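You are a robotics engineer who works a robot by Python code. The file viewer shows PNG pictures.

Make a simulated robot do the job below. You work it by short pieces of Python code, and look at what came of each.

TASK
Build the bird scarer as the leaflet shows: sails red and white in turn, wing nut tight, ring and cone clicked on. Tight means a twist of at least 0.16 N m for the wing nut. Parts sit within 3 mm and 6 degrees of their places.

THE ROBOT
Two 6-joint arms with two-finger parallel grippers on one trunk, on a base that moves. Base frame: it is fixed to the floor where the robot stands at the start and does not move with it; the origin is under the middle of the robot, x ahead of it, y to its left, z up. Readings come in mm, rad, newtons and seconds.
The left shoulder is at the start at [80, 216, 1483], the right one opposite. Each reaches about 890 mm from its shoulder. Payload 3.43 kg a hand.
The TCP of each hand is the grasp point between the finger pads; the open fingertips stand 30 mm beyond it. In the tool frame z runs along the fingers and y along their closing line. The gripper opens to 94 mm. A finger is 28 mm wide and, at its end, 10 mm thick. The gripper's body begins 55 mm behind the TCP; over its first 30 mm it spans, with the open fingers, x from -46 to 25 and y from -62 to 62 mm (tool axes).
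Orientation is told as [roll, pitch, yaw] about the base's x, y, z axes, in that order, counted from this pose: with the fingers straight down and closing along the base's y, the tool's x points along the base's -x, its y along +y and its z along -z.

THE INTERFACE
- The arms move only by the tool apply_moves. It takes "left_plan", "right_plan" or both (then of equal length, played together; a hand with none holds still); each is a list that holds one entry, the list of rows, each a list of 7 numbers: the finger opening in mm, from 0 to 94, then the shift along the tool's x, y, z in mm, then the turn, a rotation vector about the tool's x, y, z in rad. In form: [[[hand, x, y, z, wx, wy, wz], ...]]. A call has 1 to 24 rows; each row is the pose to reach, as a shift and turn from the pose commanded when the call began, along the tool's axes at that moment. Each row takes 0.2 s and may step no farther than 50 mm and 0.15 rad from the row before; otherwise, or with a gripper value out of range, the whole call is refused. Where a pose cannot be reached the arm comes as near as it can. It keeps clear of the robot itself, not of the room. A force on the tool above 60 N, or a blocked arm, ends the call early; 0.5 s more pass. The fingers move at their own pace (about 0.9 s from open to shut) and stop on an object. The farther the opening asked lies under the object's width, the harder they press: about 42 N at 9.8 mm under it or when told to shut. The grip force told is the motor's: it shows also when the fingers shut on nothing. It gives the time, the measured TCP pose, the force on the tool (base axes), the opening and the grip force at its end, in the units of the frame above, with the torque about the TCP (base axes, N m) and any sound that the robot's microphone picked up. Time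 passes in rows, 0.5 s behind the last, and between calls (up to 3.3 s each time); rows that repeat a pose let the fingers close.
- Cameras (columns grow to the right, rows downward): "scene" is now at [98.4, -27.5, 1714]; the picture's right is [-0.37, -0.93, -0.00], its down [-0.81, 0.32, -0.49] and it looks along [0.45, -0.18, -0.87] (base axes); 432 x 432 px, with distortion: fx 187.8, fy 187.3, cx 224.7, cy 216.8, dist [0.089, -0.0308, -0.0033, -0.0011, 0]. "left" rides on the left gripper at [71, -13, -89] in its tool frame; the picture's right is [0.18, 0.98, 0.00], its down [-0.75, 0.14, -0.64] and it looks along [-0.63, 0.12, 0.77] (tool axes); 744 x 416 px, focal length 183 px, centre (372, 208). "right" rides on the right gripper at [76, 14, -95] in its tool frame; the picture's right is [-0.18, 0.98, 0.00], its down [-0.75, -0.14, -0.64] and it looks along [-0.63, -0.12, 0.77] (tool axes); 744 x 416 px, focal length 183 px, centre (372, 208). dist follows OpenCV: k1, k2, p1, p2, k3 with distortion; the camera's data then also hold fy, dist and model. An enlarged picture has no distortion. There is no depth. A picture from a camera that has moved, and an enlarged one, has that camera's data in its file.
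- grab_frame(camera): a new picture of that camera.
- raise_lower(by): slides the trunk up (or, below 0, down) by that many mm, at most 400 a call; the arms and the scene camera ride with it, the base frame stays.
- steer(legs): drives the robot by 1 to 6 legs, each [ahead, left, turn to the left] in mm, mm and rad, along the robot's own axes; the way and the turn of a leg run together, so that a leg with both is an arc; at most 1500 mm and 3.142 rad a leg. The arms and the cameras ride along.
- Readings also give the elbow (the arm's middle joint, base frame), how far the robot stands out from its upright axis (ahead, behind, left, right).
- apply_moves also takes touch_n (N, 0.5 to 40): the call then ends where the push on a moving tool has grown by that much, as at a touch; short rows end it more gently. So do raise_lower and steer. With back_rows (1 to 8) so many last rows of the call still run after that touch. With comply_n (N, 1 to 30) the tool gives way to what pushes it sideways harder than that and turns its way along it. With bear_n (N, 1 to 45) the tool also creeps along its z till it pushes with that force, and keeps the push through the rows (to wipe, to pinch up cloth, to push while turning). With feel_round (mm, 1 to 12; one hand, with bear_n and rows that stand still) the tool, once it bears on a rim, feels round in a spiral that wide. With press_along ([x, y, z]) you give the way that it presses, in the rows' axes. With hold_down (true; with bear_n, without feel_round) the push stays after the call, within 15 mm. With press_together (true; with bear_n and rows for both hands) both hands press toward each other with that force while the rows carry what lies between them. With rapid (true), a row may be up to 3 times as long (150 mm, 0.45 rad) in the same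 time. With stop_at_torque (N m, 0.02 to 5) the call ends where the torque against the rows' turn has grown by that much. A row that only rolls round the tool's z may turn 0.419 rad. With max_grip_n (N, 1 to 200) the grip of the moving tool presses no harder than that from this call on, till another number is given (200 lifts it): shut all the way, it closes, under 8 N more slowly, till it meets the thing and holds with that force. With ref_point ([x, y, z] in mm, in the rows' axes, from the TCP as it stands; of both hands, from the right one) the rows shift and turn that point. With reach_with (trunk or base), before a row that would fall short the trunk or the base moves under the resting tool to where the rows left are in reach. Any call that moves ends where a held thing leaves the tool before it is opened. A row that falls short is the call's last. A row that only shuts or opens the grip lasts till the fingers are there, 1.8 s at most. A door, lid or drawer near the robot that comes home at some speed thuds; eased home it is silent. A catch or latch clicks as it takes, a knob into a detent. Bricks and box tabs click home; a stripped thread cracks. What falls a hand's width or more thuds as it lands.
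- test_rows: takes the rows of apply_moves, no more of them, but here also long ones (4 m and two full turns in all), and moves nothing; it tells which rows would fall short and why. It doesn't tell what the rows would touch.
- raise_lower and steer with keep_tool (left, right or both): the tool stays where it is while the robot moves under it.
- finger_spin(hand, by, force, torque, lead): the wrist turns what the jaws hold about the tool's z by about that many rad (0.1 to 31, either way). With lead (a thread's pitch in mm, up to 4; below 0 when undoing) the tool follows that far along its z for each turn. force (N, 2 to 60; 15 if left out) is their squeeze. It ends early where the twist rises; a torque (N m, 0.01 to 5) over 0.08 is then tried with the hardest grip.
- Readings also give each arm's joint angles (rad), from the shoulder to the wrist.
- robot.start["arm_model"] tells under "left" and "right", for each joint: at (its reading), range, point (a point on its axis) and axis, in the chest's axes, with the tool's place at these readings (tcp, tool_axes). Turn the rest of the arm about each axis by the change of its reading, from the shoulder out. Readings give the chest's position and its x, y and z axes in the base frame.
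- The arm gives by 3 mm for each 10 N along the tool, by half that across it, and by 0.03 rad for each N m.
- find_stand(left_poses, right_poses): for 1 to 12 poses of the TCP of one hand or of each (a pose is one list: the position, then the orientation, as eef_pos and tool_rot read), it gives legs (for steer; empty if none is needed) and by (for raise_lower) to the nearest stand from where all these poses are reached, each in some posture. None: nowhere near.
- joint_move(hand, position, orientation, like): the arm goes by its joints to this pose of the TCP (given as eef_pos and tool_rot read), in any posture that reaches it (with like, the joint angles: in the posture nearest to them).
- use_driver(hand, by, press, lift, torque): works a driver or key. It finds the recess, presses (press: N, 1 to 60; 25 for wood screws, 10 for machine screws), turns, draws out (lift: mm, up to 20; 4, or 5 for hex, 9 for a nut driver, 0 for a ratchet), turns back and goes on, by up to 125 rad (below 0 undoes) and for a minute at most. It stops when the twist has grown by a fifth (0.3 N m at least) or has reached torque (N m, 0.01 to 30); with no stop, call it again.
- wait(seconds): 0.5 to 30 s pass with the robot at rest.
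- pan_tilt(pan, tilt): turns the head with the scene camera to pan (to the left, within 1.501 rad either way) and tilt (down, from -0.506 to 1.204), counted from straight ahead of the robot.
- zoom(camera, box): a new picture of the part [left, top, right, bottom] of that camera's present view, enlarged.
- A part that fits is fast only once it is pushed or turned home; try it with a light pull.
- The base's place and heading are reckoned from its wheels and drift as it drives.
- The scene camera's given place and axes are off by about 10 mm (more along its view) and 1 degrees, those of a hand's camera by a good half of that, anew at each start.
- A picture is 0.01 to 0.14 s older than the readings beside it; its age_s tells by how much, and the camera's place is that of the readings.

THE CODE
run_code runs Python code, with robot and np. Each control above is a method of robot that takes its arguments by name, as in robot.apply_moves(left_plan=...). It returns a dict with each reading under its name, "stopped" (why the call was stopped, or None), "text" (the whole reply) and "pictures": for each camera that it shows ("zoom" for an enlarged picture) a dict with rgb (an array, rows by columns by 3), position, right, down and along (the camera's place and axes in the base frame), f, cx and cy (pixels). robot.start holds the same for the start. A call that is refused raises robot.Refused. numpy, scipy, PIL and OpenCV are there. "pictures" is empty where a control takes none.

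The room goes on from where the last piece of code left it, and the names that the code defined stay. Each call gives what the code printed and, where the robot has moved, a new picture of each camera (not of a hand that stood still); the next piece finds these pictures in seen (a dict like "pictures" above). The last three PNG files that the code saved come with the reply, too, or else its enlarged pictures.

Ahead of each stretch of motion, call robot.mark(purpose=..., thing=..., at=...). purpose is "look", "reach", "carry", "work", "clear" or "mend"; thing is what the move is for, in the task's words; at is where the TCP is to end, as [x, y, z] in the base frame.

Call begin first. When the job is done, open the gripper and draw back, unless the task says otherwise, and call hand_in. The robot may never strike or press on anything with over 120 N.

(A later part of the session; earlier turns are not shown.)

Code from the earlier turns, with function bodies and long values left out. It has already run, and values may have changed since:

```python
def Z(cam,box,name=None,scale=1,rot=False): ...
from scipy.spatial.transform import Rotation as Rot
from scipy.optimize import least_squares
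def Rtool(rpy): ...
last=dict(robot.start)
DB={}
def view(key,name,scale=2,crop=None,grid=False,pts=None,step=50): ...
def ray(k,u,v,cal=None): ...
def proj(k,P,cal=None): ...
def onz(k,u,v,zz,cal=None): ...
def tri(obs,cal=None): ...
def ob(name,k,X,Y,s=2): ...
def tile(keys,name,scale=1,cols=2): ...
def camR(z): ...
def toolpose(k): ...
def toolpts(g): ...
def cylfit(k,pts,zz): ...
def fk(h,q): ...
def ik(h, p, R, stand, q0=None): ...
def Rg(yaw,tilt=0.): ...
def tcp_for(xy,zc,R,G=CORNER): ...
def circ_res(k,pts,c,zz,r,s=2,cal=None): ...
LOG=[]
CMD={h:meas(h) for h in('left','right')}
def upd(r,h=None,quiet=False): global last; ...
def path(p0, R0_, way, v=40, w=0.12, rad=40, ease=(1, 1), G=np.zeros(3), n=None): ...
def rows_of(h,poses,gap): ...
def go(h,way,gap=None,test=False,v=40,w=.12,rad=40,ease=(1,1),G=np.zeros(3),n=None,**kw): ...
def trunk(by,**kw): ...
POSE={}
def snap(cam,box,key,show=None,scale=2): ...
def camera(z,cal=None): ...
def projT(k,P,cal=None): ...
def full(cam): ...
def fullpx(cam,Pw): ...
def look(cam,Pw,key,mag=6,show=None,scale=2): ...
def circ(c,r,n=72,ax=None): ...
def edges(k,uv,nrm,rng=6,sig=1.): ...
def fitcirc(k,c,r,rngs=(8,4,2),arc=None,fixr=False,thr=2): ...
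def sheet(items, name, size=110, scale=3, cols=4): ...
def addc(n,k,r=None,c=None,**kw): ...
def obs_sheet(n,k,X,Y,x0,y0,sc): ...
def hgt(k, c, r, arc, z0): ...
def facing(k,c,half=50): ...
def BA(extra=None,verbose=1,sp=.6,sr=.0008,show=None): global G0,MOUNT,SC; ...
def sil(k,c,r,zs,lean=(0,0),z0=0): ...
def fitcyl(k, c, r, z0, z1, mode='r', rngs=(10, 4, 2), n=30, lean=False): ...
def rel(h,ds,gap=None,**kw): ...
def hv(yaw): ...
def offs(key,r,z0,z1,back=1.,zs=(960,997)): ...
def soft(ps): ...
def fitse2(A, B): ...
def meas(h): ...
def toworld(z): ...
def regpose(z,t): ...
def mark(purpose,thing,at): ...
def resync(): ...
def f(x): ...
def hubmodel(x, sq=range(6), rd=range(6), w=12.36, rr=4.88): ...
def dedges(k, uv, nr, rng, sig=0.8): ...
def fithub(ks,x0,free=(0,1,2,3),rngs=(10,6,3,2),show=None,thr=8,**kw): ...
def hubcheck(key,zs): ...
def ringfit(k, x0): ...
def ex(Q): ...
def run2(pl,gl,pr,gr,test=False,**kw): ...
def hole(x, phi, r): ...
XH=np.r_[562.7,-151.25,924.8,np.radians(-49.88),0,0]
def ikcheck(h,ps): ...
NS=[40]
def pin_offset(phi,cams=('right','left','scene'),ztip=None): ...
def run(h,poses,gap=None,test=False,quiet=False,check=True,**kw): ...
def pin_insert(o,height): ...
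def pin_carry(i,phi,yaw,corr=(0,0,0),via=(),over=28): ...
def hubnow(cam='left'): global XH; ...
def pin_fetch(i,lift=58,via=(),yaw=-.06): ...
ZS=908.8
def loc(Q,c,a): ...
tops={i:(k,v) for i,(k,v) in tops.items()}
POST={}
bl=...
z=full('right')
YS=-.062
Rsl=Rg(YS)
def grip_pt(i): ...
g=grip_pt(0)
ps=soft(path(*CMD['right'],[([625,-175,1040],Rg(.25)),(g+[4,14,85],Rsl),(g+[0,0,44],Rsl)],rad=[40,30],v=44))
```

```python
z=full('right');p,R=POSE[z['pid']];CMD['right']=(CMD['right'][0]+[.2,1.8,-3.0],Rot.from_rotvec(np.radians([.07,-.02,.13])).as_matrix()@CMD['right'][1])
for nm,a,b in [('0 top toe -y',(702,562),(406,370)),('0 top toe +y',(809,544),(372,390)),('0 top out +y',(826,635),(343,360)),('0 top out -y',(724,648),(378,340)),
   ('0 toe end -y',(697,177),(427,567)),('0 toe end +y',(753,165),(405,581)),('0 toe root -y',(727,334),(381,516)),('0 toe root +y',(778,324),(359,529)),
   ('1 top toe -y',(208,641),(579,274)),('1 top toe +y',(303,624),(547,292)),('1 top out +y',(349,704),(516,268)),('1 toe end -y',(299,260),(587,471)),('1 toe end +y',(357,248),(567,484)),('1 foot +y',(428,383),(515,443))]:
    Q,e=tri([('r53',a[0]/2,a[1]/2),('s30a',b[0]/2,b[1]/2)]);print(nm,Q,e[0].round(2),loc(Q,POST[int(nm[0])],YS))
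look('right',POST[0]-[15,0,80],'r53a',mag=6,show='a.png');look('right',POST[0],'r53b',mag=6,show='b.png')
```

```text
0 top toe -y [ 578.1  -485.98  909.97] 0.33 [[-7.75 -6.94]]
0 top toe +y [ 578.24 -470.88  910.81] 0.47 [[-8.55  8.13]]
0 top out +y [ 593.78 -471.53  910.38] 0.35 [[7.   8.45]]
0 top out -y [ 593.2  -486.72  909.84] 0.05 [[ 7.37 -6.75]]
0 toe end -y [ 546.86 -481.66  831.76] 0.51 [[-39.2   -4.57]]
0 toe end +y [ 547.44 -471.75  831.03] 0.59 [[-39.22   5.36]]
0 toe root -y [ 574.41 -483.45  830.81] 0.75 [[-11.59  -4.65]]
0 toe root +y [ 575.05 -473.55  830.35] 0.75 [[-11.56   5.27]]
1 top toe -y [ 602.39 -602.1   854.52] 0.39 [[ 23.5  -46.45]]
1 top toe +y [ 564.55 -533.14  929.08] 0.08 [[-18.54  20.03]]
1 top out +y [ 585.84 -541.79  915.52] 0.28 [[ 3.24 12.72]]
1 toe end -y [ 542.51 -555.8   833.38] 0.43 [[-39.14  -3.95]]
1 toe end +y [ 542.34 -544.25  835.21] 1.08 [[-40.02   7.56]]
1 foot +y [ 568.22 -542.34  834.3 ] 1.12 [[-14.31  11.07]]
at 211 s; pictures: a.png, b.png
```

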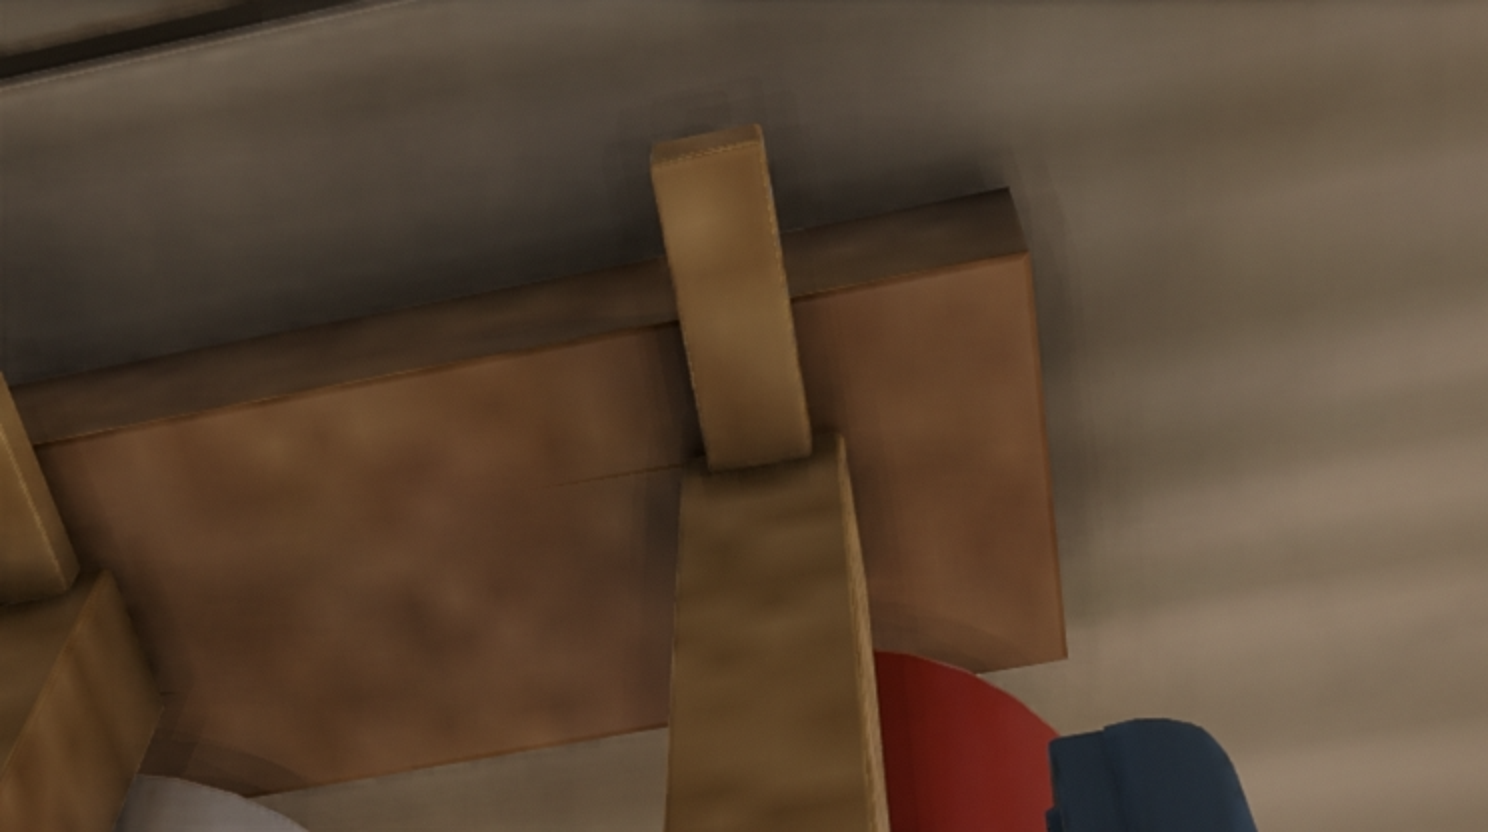

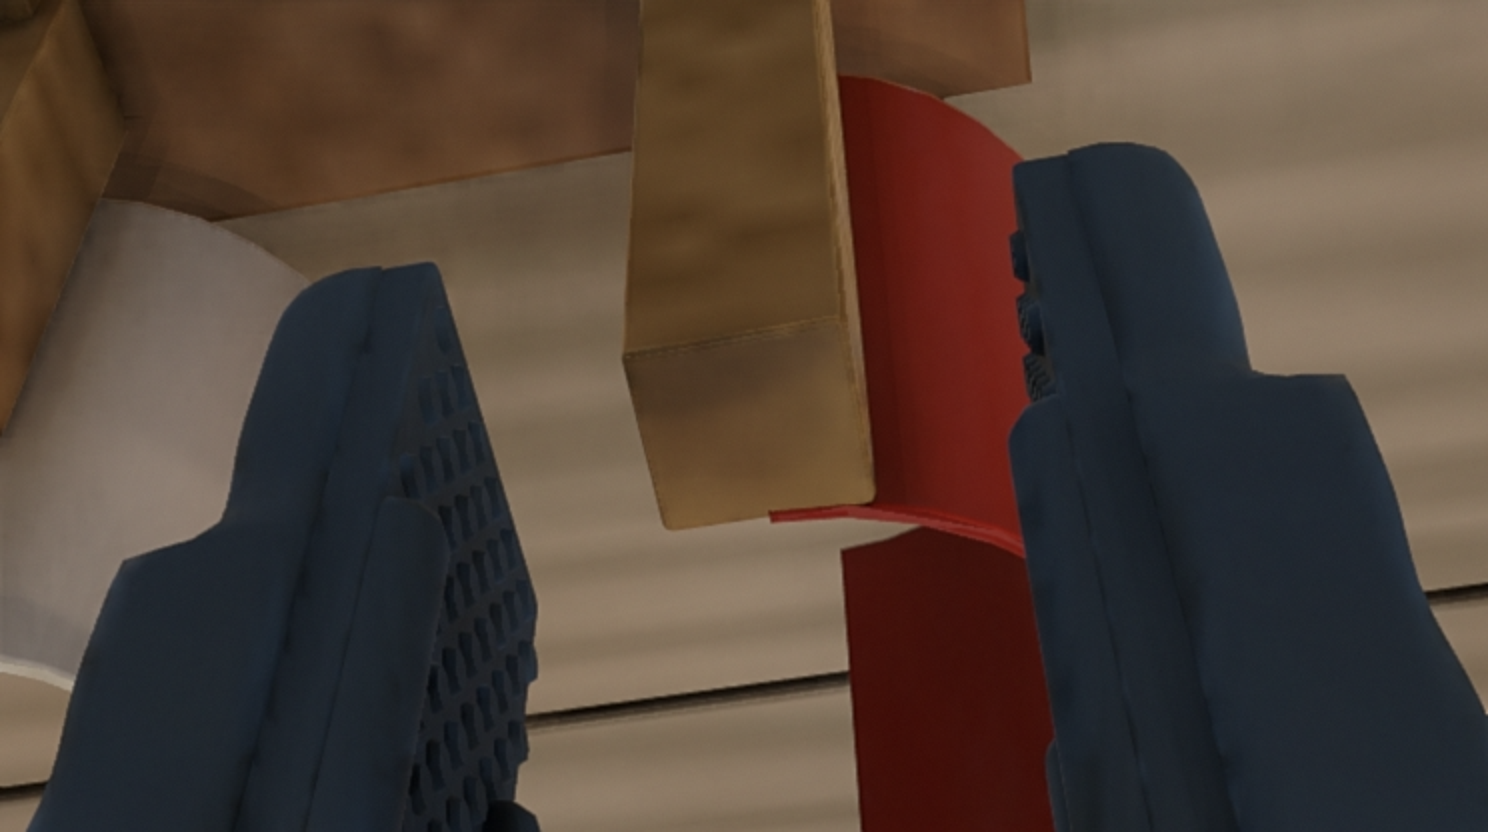

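```python
SD=dict(w=7.5,H=85.,tw=5.,tr=39.,tz=79.3,tb=85.)
def sail_edges(D,tenon=False):
    w,H,tw,tr,tz,tb=[D[k] for k in('w','H','tw','tr','tz','tb')];X,Y,Zv=np.eye(3);E=[]
    for sx in(-1,1):
        for sy in(-1,1): E.append(([sx*w,sy*w,-4],[sx*w,sy*w,-H+8],sx*X,sy*Y,14))
    E.append(([-w,-w+2,0],[-w,w-2,0],-X,Zv,6));E.append(([w,-w+1,0],[w,-1.5,0],X,Zv,4))
    for sy in(-1,1):
        E.append(([-w+2,sy*w,0],[w-2,sy*w,0],sy*Y,Zv,6))
        E.append(([-tr+2,sy*tw,-tz],[-14,sy*tw,-tz],sy*Y,Zv,10));E.append(([-tr+2,sy*tw,-tb],[-14,sy*tw,-tb],sy*Y,-Zv,10))
    E.append(([-tr,-tw+1.5,-tb],[-tr,tw-1.5,-tb],-X,-Zv,8));E.append(([-tr,-tw+1.5,-tz],[-tr,tw-1.5,-tz],-X,Zv,8))
    return E
def sailR(x): return Rot.from_rotvec([x[4],x[5],0]).as_matrix()@Rot.from_euler('z',x[3]).as_matrix()
def sail_pts(k,x,D,mask=None):
    R=sailR(x);o=R.T@(camera(k)[0]-x[:3]);Pn=[];Tn=[];sil_=[]
    for a,b,n1,n2,n in sail_edges(D):
        a=np.array(a,float);b=np.array(b,float);f1=(o-a)@n1>0;f2=(o-a)@n2>0
        for u in np.linspace(0,1,n): Pn.append(a+(b-a)*u);Tn.append((b-a)/np.linalg.norm(b-a));sil_.append(f1!=f2)
    return np.array(Pn)@R.T+x[:3],np.array(Tn)@R.T,np.array(sil_)
def hidden_by_fingers(k,Pw):
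    # is the sight line blocked by a finger or the palm of the right hand?
    p,R=POSE[('right',DB[k]['pid'][1])] if ('right',DB[k]['pid'][1]) in POSE else meas('right');o=R.T@(camera(k)[0]-p);Q=(Pw-p)@R;g=DB[k].get('gap',last['right_finger_gap'])/2
    u=np.linspace(.02,.995,250)[None,:,None];L=o+(Q[:,None]-o)*u;x,y,z=L[...,0],abs(L[...,1]),L[...,2]
    fin=(abs(x)<15.5)&(y>g-1.5)&(y<g+np.where(z>12,12,24))&(z<31)&(z>-60);palm=(x>-30)&(x<26)&(y<64)&(z<-44)&(z>-140)
    return (fin|palm).any(1)
def fitsail(ks,x0,free=(0,1,2,3),dims=(),rngs=(8,5,3,2),show=None,prior=None):
    x=np.array(x0,float);free=list(free);D=dict(SD)
    for rng in rngs:
        Dt=[]
        for k in ks:
            Pn,Tn,sl=sail_pts(k,x,D);uv=proj(k,Pn);tg=proj(k,Pn+.1*Tn)-uv;nr=np.c_[tg[:,1],-tg[:,0]];nr/=np.linalg.norm(nr,axis=1)[:,None]
            e,st=edges(k,uv,nr,rng if DB[k]['cam']!='scene' else min(rng,3));Dt.append((k,e,nr,(st>2.5)&sl&~hidden_by_fingers(k,Pn)))
        def f(y):
            xx=x.copy();xx[free]=y[:len(free)];DD=dict(D);DD.update(zip(dims,y[len(free):]))
            r=[((proj(k,sail_pts(k,xx,DD)[0])-e)*nr).sum(1)[ok] for k,e,nr,ok in Dt]
            if prior is not None: r.append((xx-np.array(x0))*prior)
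            return np.concatenate(r)
        s=least_squares(f,np.r_[x[free],[D[d] for d in dims]],loss='cauchy',f_scale=max(rng/5,.4),x_scale='jac');x[free]=s.x[:len(free)];D.update(zip(dims,s.x[len(free):]))
    foot=x[:3]+sailR(x)@[0,0,-85]
    print('sail top',x[:3],'foot',foot,'yaw',np.degrees(x[3]).round(2),'tilt',np.degrees(x[4:]),'n',len(s.fun),'med',np.median(abs(s.fun)).round(2),{d:round(D[d],2) for d in dims})
    if show:
        its=[]
        for k,e,nr,ok in Dt:
            Q=sail_pts(k,x,D)[0][ok];uv=proj(k,Q);m=Q[np.argmin(np.linalg.norm(uv-(uv.min(0)+uv.max(0))/2,axis=1))];its.append((k,m,[Q],k,int(np.ptp(uv,axis=0).max()*1.3+30)))
        sheet(its,show,size=140,scale=4,cols=3)
    return x,D
snap('right',[320,100,440,200],'r53c')
x,D=fitsail(['r53c'],np.r_[586,-479,910,YS,0,0],free=(0,1,3),dims=('w','tw','tr'),show='a.png')
x,D=fitsail(['r53c'],np.r_[586,-479,910,YS,0,0],free=(0,1,2,3,4,5),dims=())
```

```text
sail top [ 586.25 -478.82  910.  ] foot [ 586.25 -478.82  825.  ] yaw -3.22 tilt [0. 0.] n 62 med 0.17 {'w': np.float64(7.85), 'tw': np.float64(4.97), 'tr': np.float64(38.53)}
sail top [ 581.91 -477.82  916.69] foot [ 585.7  -478.48  831.77] yaw -3.15 tilt [-0.44 -2.56] n 59 med 0.17 {}
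at 211 s; pictures: a.png
```

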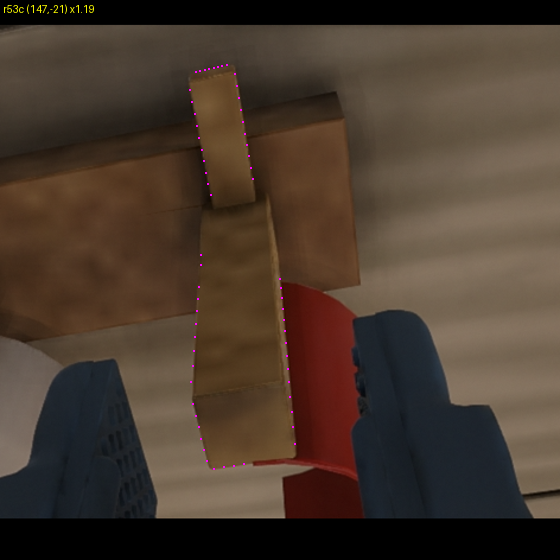

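```python
SD.update(w=7.85,tr=38.5)
def sail_grip(i,x):
    z=full('right');p,R=POSE[z['pid']];err=p-CMD['right'][0]
    g=np.r_[x[:2],910]-8.3*hv(x[3])-.7*err;Rn=Rg(x[3])
    print('err',err,'yaw err',np.degrees(Rot.from_matrix(R@CMD['right'][1].T).as_rotvec()))
    ps=soft(path(*CMD['right'],[(np.r_[g[:2],CMD['right'][0][2]-12],Rn),(g,Rn)],v=14,rad=8))
    run('right',ps+[ps[-1]],gap=[34]*len(ps)+[5])
    k='rs%d'%i;snap('right',[315,110,439,215],k)
    return fitsail([k],x,free=(0,1,3),show='a.png')[0]
x0=fitsail(['r53c'],np.r_[586,-479,910,YS,0,0],free=(0,1,3))[0]
xs=sail_grip(0,x0)
p,R=POSE[DB['rs0']['pid']];print('in tool',R.T@(xs[:3]-p));view('rs0','b.png')
```

```text
sail top [ 586.24 -478.82  910.  ] foot [ 586.24 -478.82  825.  ] yaw -3.22 tilt [0. 0.] n 61 med 0.16 {}
err [ 0.57  0.35 -0.56] yaw err [ 0.15 -0.17  0.17]
t 213.1 stopped: None
  right [577.8, -478.2, 910.1] [0.002, -0.003, -0.06] F [-0.8, 0.2, -0.2] T [-0.01, -0.01, 0.02] gap 19.3 41.4 q [0.068, 0.279, 0.0, 1.257, 0.0, -1.534, 0.131]
  chest [18.7, -305.4, 1502.0] [18.2, -307.7, 0.137]
  > right joints allow a turn about the tool's z of: [2.793, -3.142]
  world [ 578.54 -479.25  910.1 ] meas-cmd [ 1.   -0.66 -0.29] [ 0.1  -0.18 -0.04]
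sail top [ 585.72 -479.84  910.  ] foot [ 585.72 -479.84  825.  ] yaw -3.74 tilt [0. 0.] n 34 med 0.12 {}
in tool [-7.83 -0.91  0.57]
at 213 s; pictures: scene, right, a.png, b.png
```

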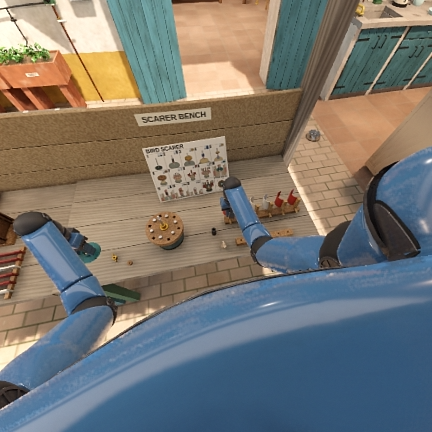

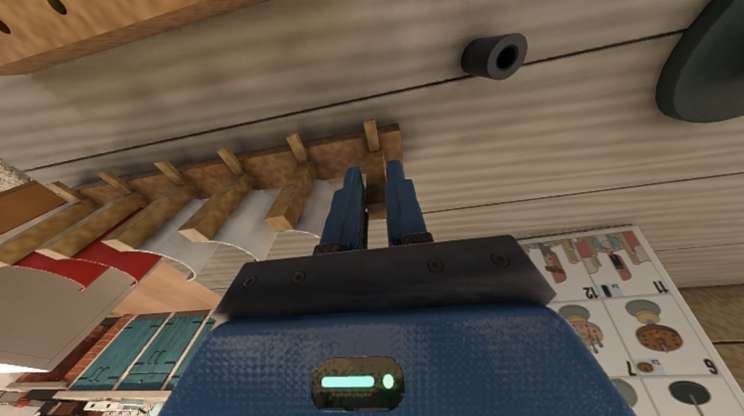

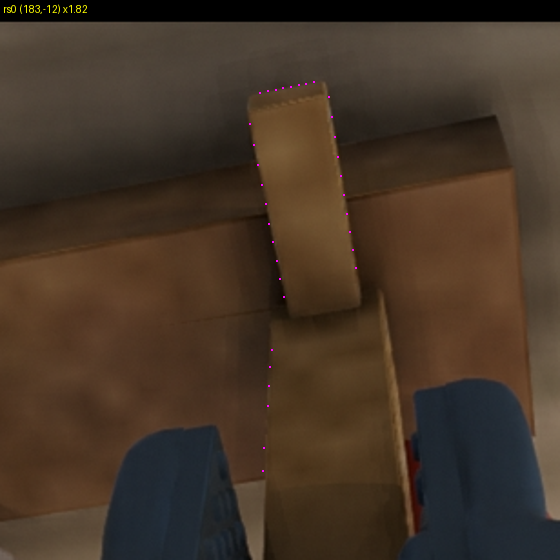

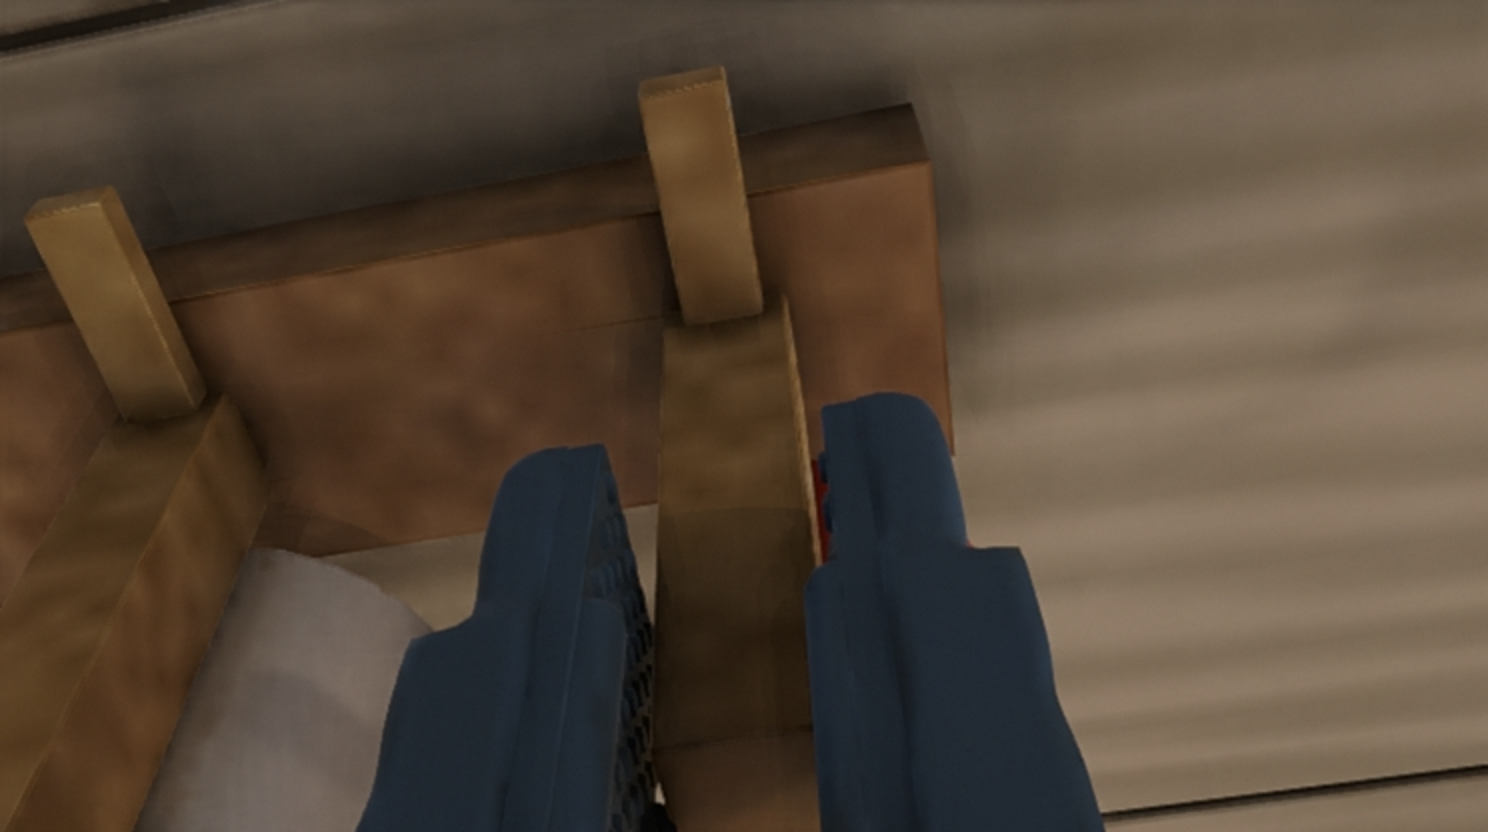

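```python
import inspect
print(CMD['right'][0], meas('right'))
print(XH)
```

```text
[ 577.55 -478.6   910.39] (array([ 578.54, -479.25,  910.1 ]), array([[-1.  ,  0.06,  0.  ],
       [ 0.06,  1.  ,  0.  ],
       [-0.  ,  0.  , -1.  ]]))
[ 562.6  -151.3   924.8    -0.86    0.      0.  ]
at 213 s; pictures: none, as the robot has not moved
```

```python
print(SD)
from PIL import Image
z=full('right');Image.fromarray(z['rgb']).resize((1488,832),Image.LANCZOS).save('a.png')
z=full('scene');Image.fromarray(z['rgb']).resize((1080,1080),Image.LANCZOS).save('b.png')
snap('right',[280,80,480,230],'tmp','c.png')
```

```text
(p0, R0_, way, v=40, w=0.12, rad=40, ease=(1, 1), G=array([0., 0., 0.]), n=None)
{'w': 7.85, 'H': 85.0, 'tw': 5.0, 'tr': 38.5, 'tz': 79.3, 'tb': 85.0}
at 213 s; pictures: a.png, b.png, c.png
```

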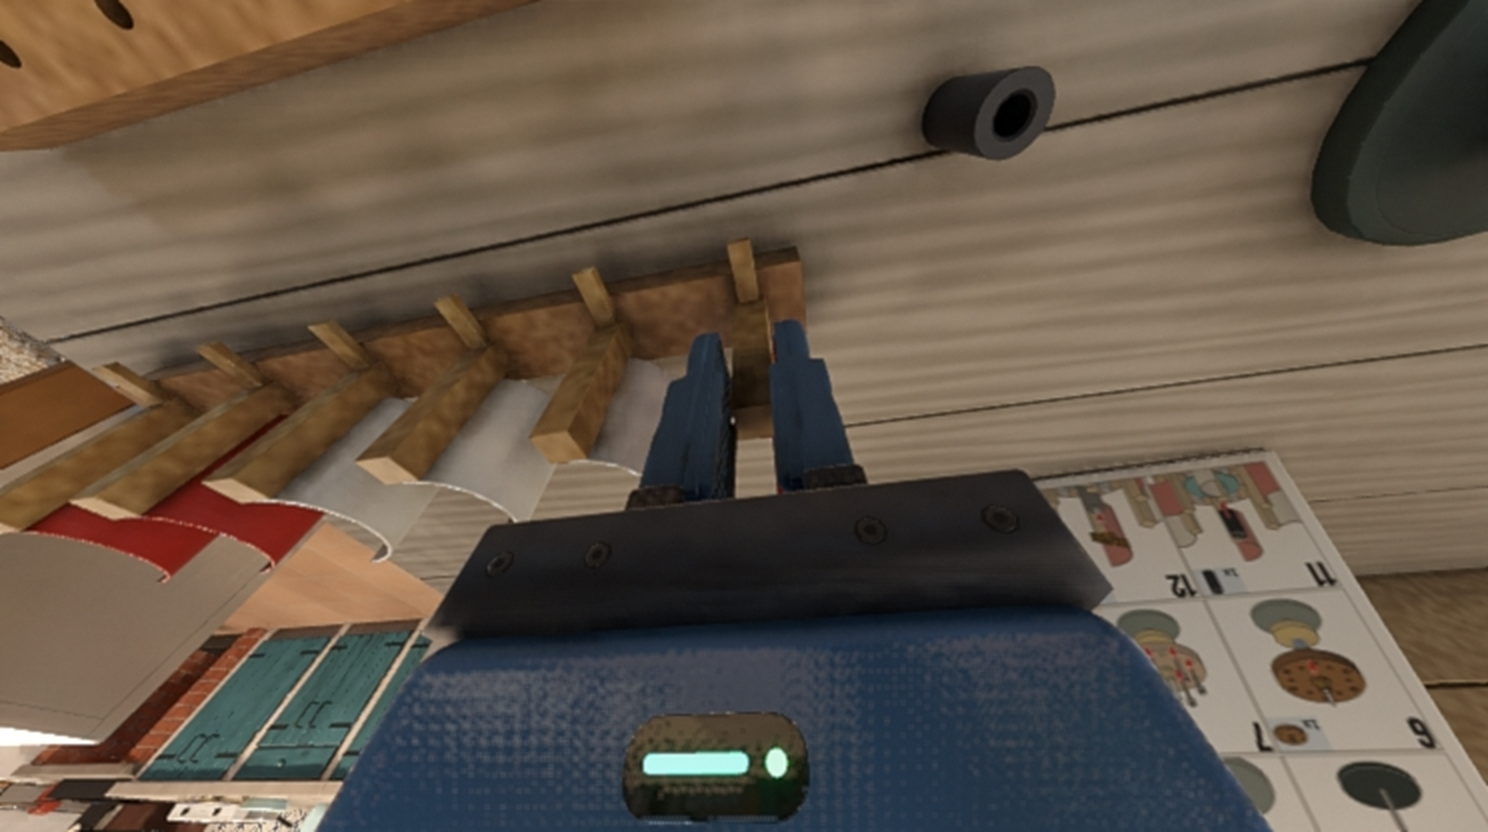

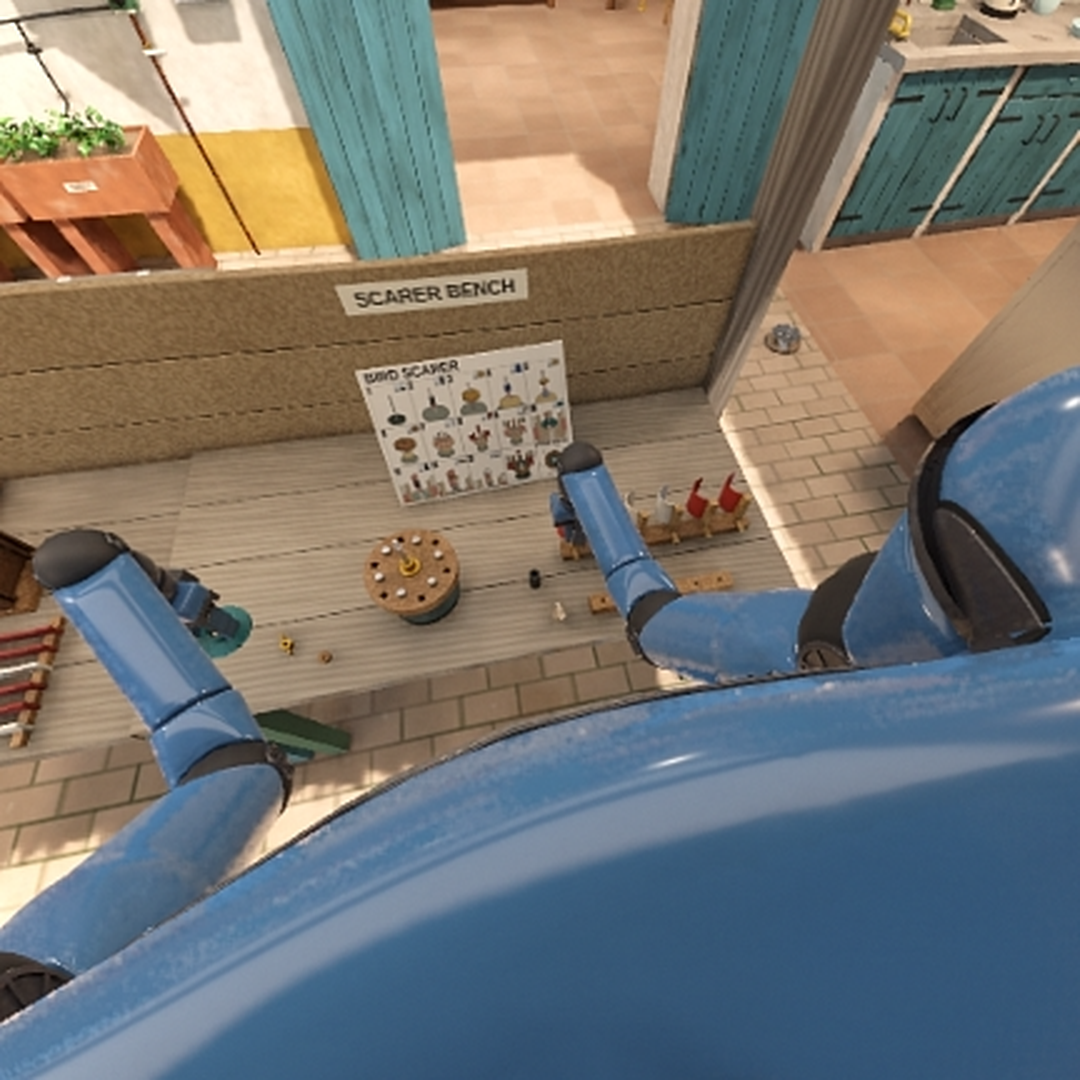

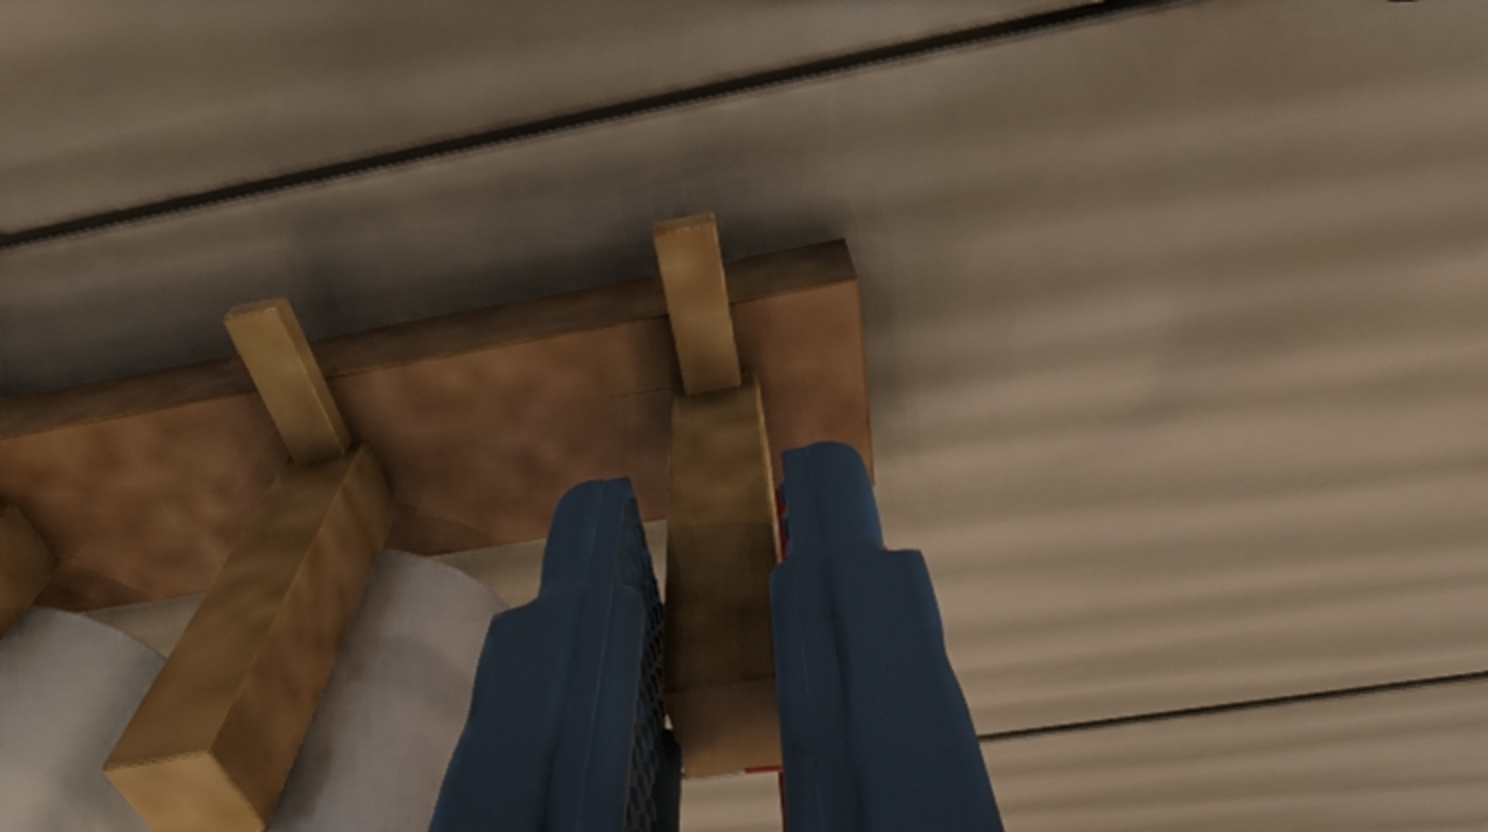

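```python
prev=None
for r in LOG:
    if 'right_finger_gap' not in r: continue
    s=(r['left_finger_gap'],r['left_gripper_force'],r['right_finger_gap'],r['right_gripper_force'])
    k=(round(s[0]/2),s[1]>10,round(s[2]/2),s[3]>10)
    if k!=prev: print(r['time_s'],s,np.round(r['left_eef_pos']),np.round(r['right_eef_pos']))
    prev=k
for r in LOG[-3:]: print(r['time_s'],r['right_wrist_force'],r['right_ft_torque'],r['right_eef_pos'],r['right_tool_rot'])
p,R=POSE[DB['tmp']['pid']]
k='tmp2';snap('right',[315,130,439,235],k)
from PIL import ImageDraw
im=Image.fromarray(DB[k]['rgb']).resize((DB[k]['rgb'].shape[1]*2,DB[k]['rgb'].shape[0]*2),Image.LANCZOS);d=ImageDraw.Draw(im)
print(im.size)
for y in (-9.65,9.65):
    for x in (-14,14):
        uv=proj(k,np.array([p+R@[x,y,z] for z in np.linspace(30,-20,11)]))*2
        for u in uv: d.ellipse([u[0]-2,u[1]-2,u[0]+2,u[1]+2],fill=(255,255,0) if x>0 else (0,255,255))
im.save('a.png')
```

```text
1.5 (94.0, 0.1, 94.1, 0.1) [ 614.  -16. 1028.] [ 242. -704.  945.]
3.9 (49.9, 0.2, 94.1, 0.0) [682.  37. 897.] [ 241. -703.  944.]
6.3 (22.0, 41.2, 94.1, 0.0) [625.  48. 845.] [ 241. -703.  944.]
23.1 (94.0, 0.1, 94.1, 0.1) [616. 163. 848.] [ 242. -704.  943.]
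29.8 (91.3, 41.3, 94.1, 0.0) [ 552. -144. 1072.] [ 243. -704.  943.]
42.4 (49.8, 0.2, 94.1, 0.1) [520. 280. 860.] [ 242. -704.  943.]
44.7 (22.8, 42.0, 94.1, 0.0) [550. 279. 836.] [ 242. -704.  943.]
61.0 (57.9, 0.0, 94.1, 0.1) [435.  68. 857.] [ 242. -704.  943.]
63.3 (34.1, 35.5, 94.1, 0.0) [464.  54. 834.] [ 242. -704.  943.]
76.7 (56.1, 0.0, 94.1, 0.0) [735. 139. 915.] [ 242. -704.  943.]
83.2 (49.9, 0.0, 94.1, 0.1) [889. 156. 880.] [ 242. -808.  944.]
85.5 (23.4, 42.1, 94.1, 0.0) [920. 159. 862.] [ 242. -808.  944.]
104.8 (62.3, 0.0, 94.1, 0.0) [ 926.   -1. 1071.] [ 244. -808. 1024.]
109.6 (56.1, 0.0, 94.1, 0.1) [928.  -3. 843.] [ 244. -809.  823.]
110.4 (39.9, 41.6, 94.1, 0.1) [926.  -4. 844.] [ 244. -809.  823.]
119.3 (39.9, 41.6, 35.4, 0.1) [ 490.  134. 1024.] [ 423. -752.  928.]
121.3 (40.0, 42.4, 14.4, 42.1) [ 491.  134. 1024.] [ 425. -751.  903.]
135.4 (40.0, 42.3, 34.5, 0.1) [ 491.  134. 1024.] [ 428. -702.  930.]
137.5 (40.0, 42.0, 14.3, 39.9) [ 491.  134. 1024.] [ 427. -700.  904.]
151.8 (40.0, 42.2, 34.6, 0.0) [ 491.  134. 1024.] [ 428. -652.  926.]
153.8 (40.0, 41.7, 14.4, 39.9) [ 491.  134. 1024.] [ 431. -651.  903.]
165.8 (40.0, 42.1, 34.7, 0.0) [ 490.  134. 1024.] [ 434. -603.  925.]
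167.7 (40.0, 41.8, 14.5, 39.4) [ 490.  134. 1024.] [ 433. -600.  903.]
179.4 (40.0, 42.1, 34.4, 0.2) [ 490.  134. 1024.] [ 434. -551.  927.]
181.4 (40.0, 41.8, 14.4, 39.8) [ 490.  134. 1024.] [ 438. -552.  904.]
193.5 (40.0, 41.6, 34.8, 0.0) [ 490.  134. 1024.] [ 438. -502.  925.]
196.1 (40.0, 42.5, 14.6, 40.7) [ 490.  134. 1024.] [ 441. -500.  904.]
206.2 (40.0, 42.6, 31.6, 0.1) [491. 134. 952.] [ 606. -113.  961.]
210.5 (40.0, 41.5, 34.4, 0.1) [ 491.  132. 1023.] [ 579. -475.  950.]
213.1 (40.0, 42.3, 19.3, 41.4) [ 491.  132. 1023.] [ 578. -478.  910.]
207.7 [0.6, 0.5, -1.2] [0.0, -0.02, 0.01] [604.2, -113.0, 1032.1] [-0.001, -0.001, 0.349]
210.5 [0.8, 0.5, 1.0] [-0.02, 0.01, 0.02] [578.6, -475.3, 949.6] [0.004, -0.003, -0.06]
213.1 [-0.8, 0.2, -0.2] [-0.01, -0.01, 0.02] [577.8, -478.2, 910.1] [0.002, -0.003, -0.06]
(1488, 832)
at 213 s; pictures: a.png
```

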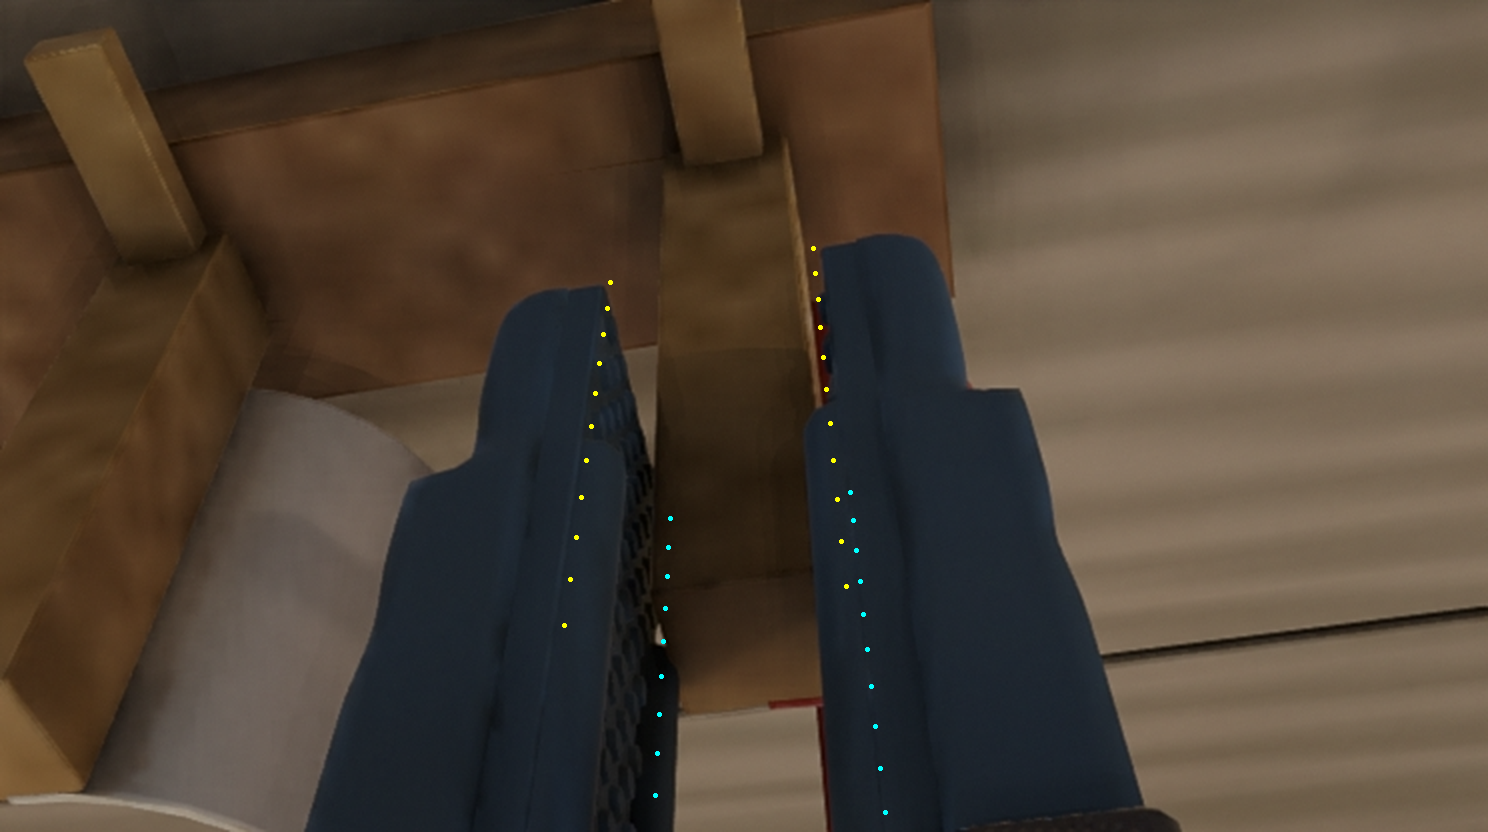

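```python
xs0=fitsail(['rs0'],np.r_[POST[0][:2],910,YS,0,0],free=(0,1,3))[0]
p,R=CMD['right']
mark('carry','red sail',p+[0,0,50])
r=rel('right',[[0,0,z] for z in (2,7,16,28,41,50)],gap=5)
snap('right',[315,110,439,215],'rs0b','b.png')
p1,R1=POSE[DB['rs0b']['pid']];p0,R0_=POSE[DB['rs0']['pid']]
x=xs0.copy();x[:3]+=p1-p0
x1,_=fitsail(['rs0b'],x,free=(0,1,2,3,4,5),show='a.png')
print('in tool',R0_.T@(xs0[:3]-p0),R1.T@(x1[:3]-p1))
look('left',x1[:3]-[0,0,70],'l_s0',show='c.png')
```

```text
sail top [ 585.72 -479.84  910.  ] foot [ 585.72 -479.84  825.  ] yaw -3.74 tilt [0. 0.] n 34 med 0.12 {}
t 214.8 stopped: None
  right [575.3, -477.9, 959.1] [0.002, -0.001, -0.06] F [0.2, 0.8, -0.9] T [0.04, 0.01, 0.0] gap 19.3 41.7 q [0.07, 0.265, 0.0, 1.431, 0.0, -1.695, 0.131]
  chest [18.7, -305.5, 1502.0] [18.2, -307.7, 0.137]
  > right joints allow a turn about the tool's z of: [2.793, -3.142]
  world [ 576.04 -478.96  959.1 ] meas-cmd [-1.5  -0.37 -1.29] [ 0.11 -0.06 -0.04]
sail top [ 601.75 -484.46  945.72] foot [ 583.68 -480.16  862.77] yaw -4.47 tilt [ 2.92 12.28] n 42 med 0.26 {}
in tool [-7.83 -0.91  0.57] [-25.78  -4.64  13.82]
at 215 s; pictures: scene, right, b.png, a.png, c.png
```

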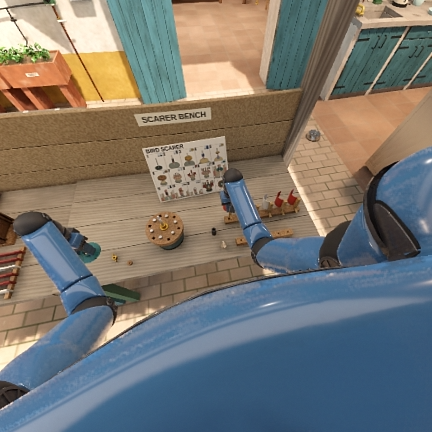

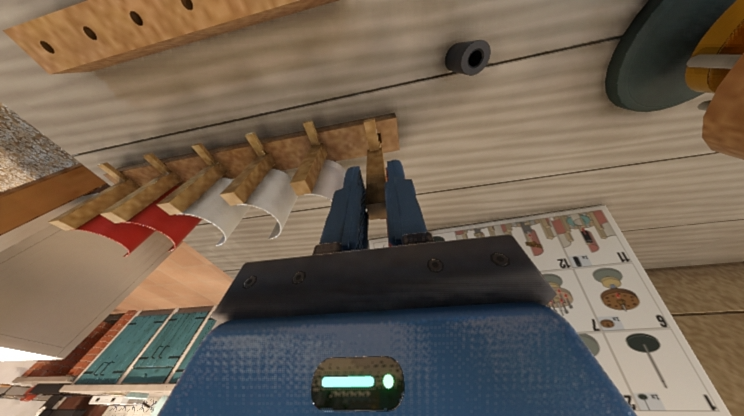

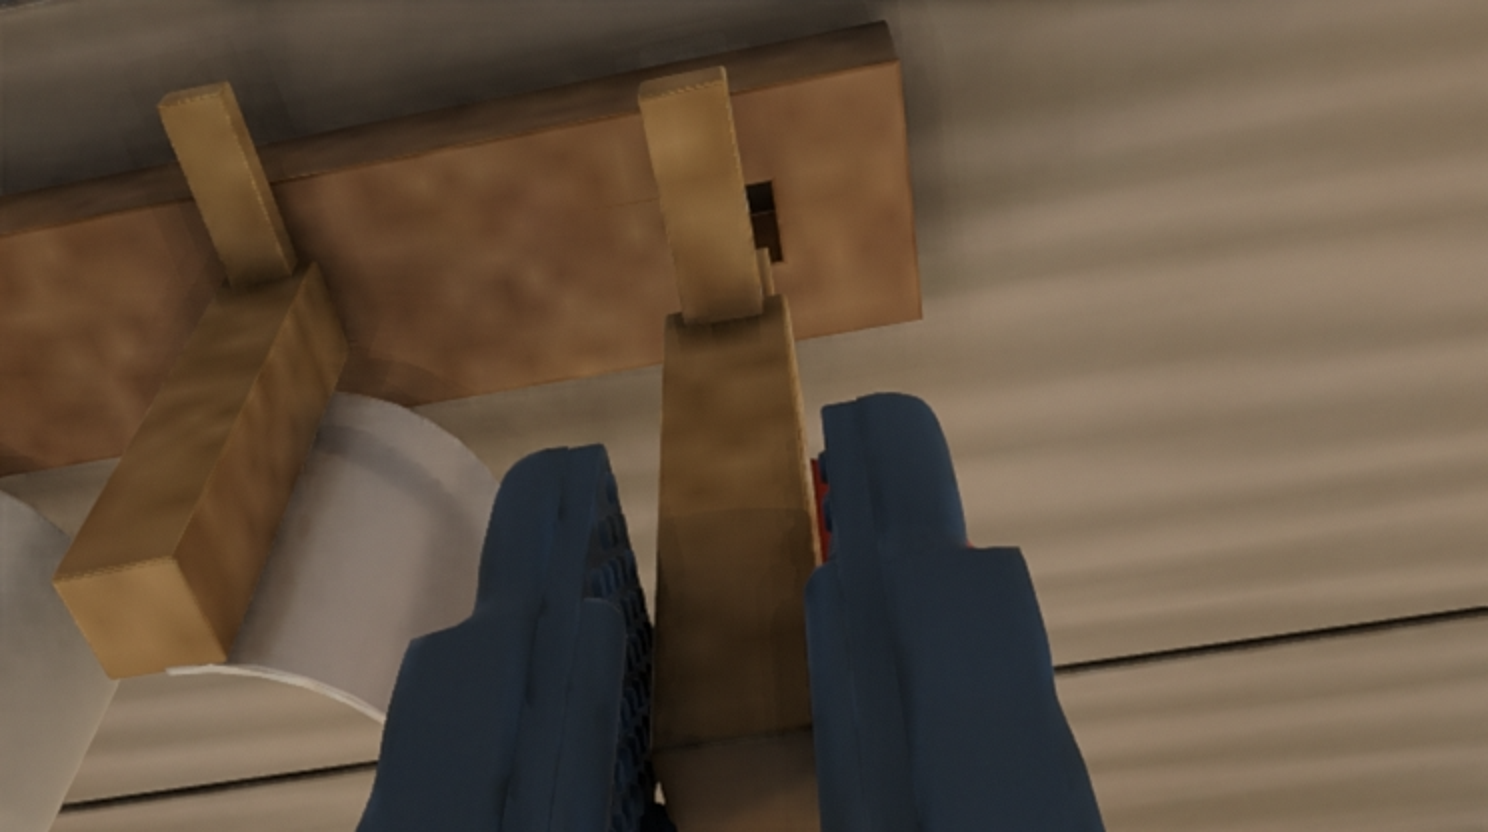

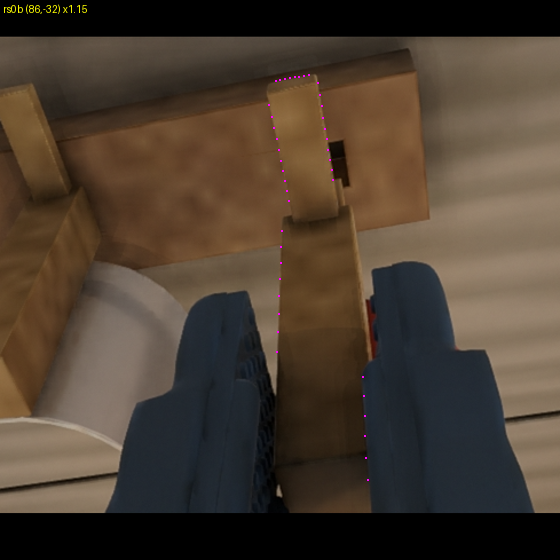

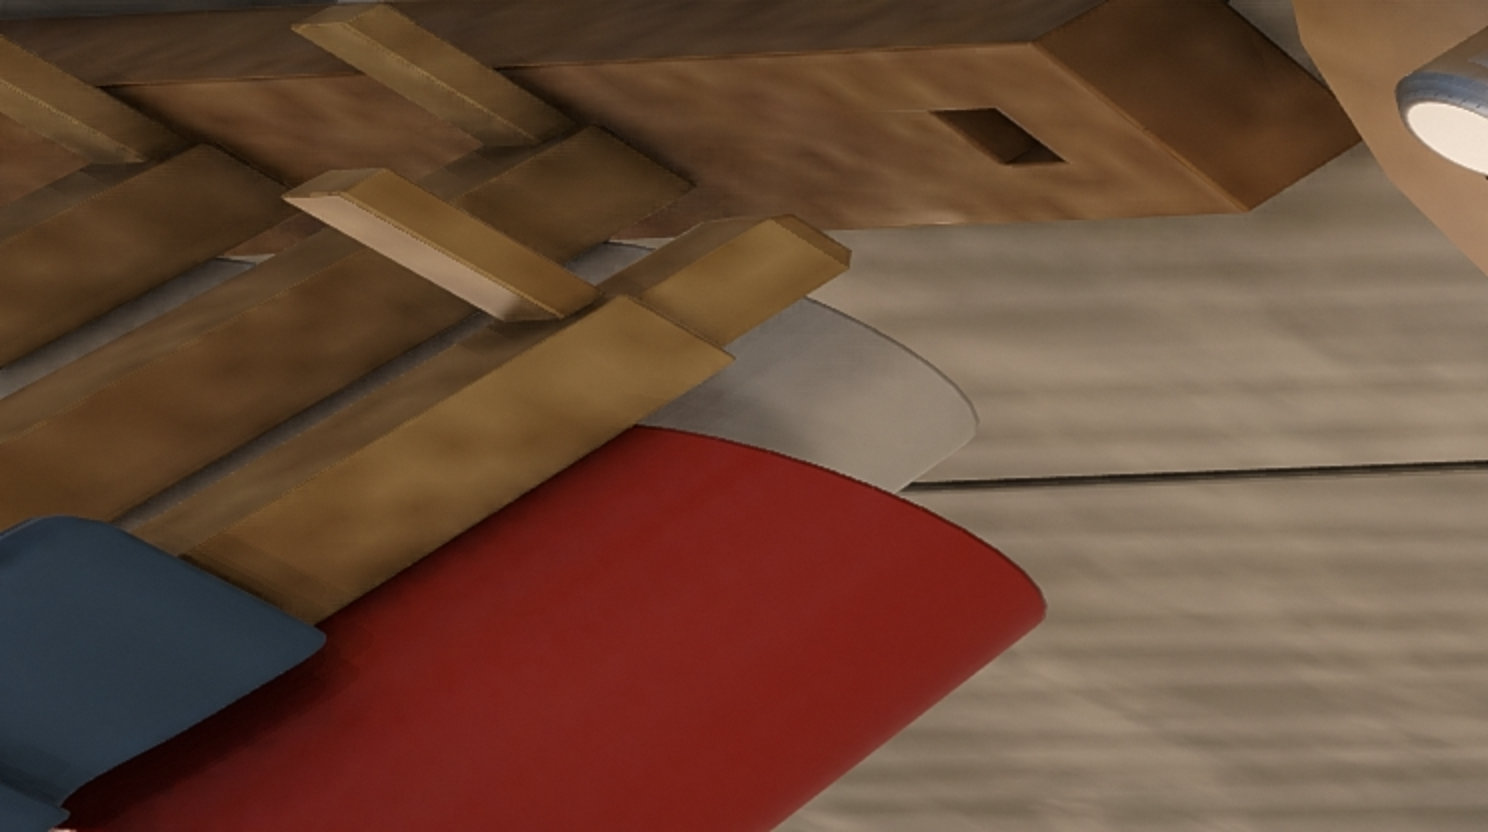

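```python
x=xs0.copy();x[:3]+=p1-p0
x1,_=fitsail(['rs0b'],x,free=(0,1,3));print(R1.T@(x1[:3]-p1))
x2,_=fitsail(['rs0b','l_s0'],x1,free=(0,1,2,3,4,5),show='a.png');print(R1.T@(x2[:3]-p1))
A=DB['rs0']['rgb'].astype(float);B=DB['rs0b']['rgb'].astype(float)
Image.fromarray(np.dstack([A[...,0],B[...,0],B[...,0]]).astype('uint8')).resize((1488,832),Image.LANCZOS).save('b.png')
# tenon corners in left picture (on the +y face, y=+6)
Rs=sailR(x2)
def onplane(k,uv,P0,n):
    from scipy.optimize import least_squares
    a=np.cross(n,[.3,.5,.8]);a/=np.linalg.norm(a);b=np.cross(n,a)
    s=least_squares(lambda t:proj(k,(P0+t[0]*a+t[1]*b)[None])[0]-uv,[0,0]);return P0+s.x[0]*a+s.x[1]*b
for uv,yy in [((622,296),7.85),((736,358),7.85),((638,298),6),((722,346),6),((775,220),6),((851,265),6),((793,215),5),((849,250),5)]:
    Q=onplane('l_s0',np.array(uv)/2,x2[:3]+Rs@[0,yy,-85],Rs[:,1]);print(uv,Rs.T@(Q-x2[:3]))
```

```text
sail top [ 583.93 -479.47  958.97] foot [ 583.93 -479.47  873.97] yaw -3.33 tilt [0. 0.] n 33 med 0.12 {}
[-7.73 -0.65  0.56]
sail top [ 585.39 -479.21  960.48] foot [ 583.27 -479.72  875.5 ] yaw -4.18 tilt [-0.35  1.43] n 59 med 0.36 {}
[-9.16 -0.3  -0.94]
(622, 296) [ -8.7    7.85 -84.87]
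(736, 358) [  6.75   7.85 -85.68]
(638, 298) [ -6.68   6.   -86.49]
(722, 346) [  5.01   6.   -86.85]
(775, 220) [  -6.63    6.   -104.89]
(851, 265) [   4.55    6.   -105.44]
(793, 215) [  -5.59    5.   -107.27]
(849, 250) [   2.9     5.   -107.49]
at 215 s; pictures: a.png, b.png
```

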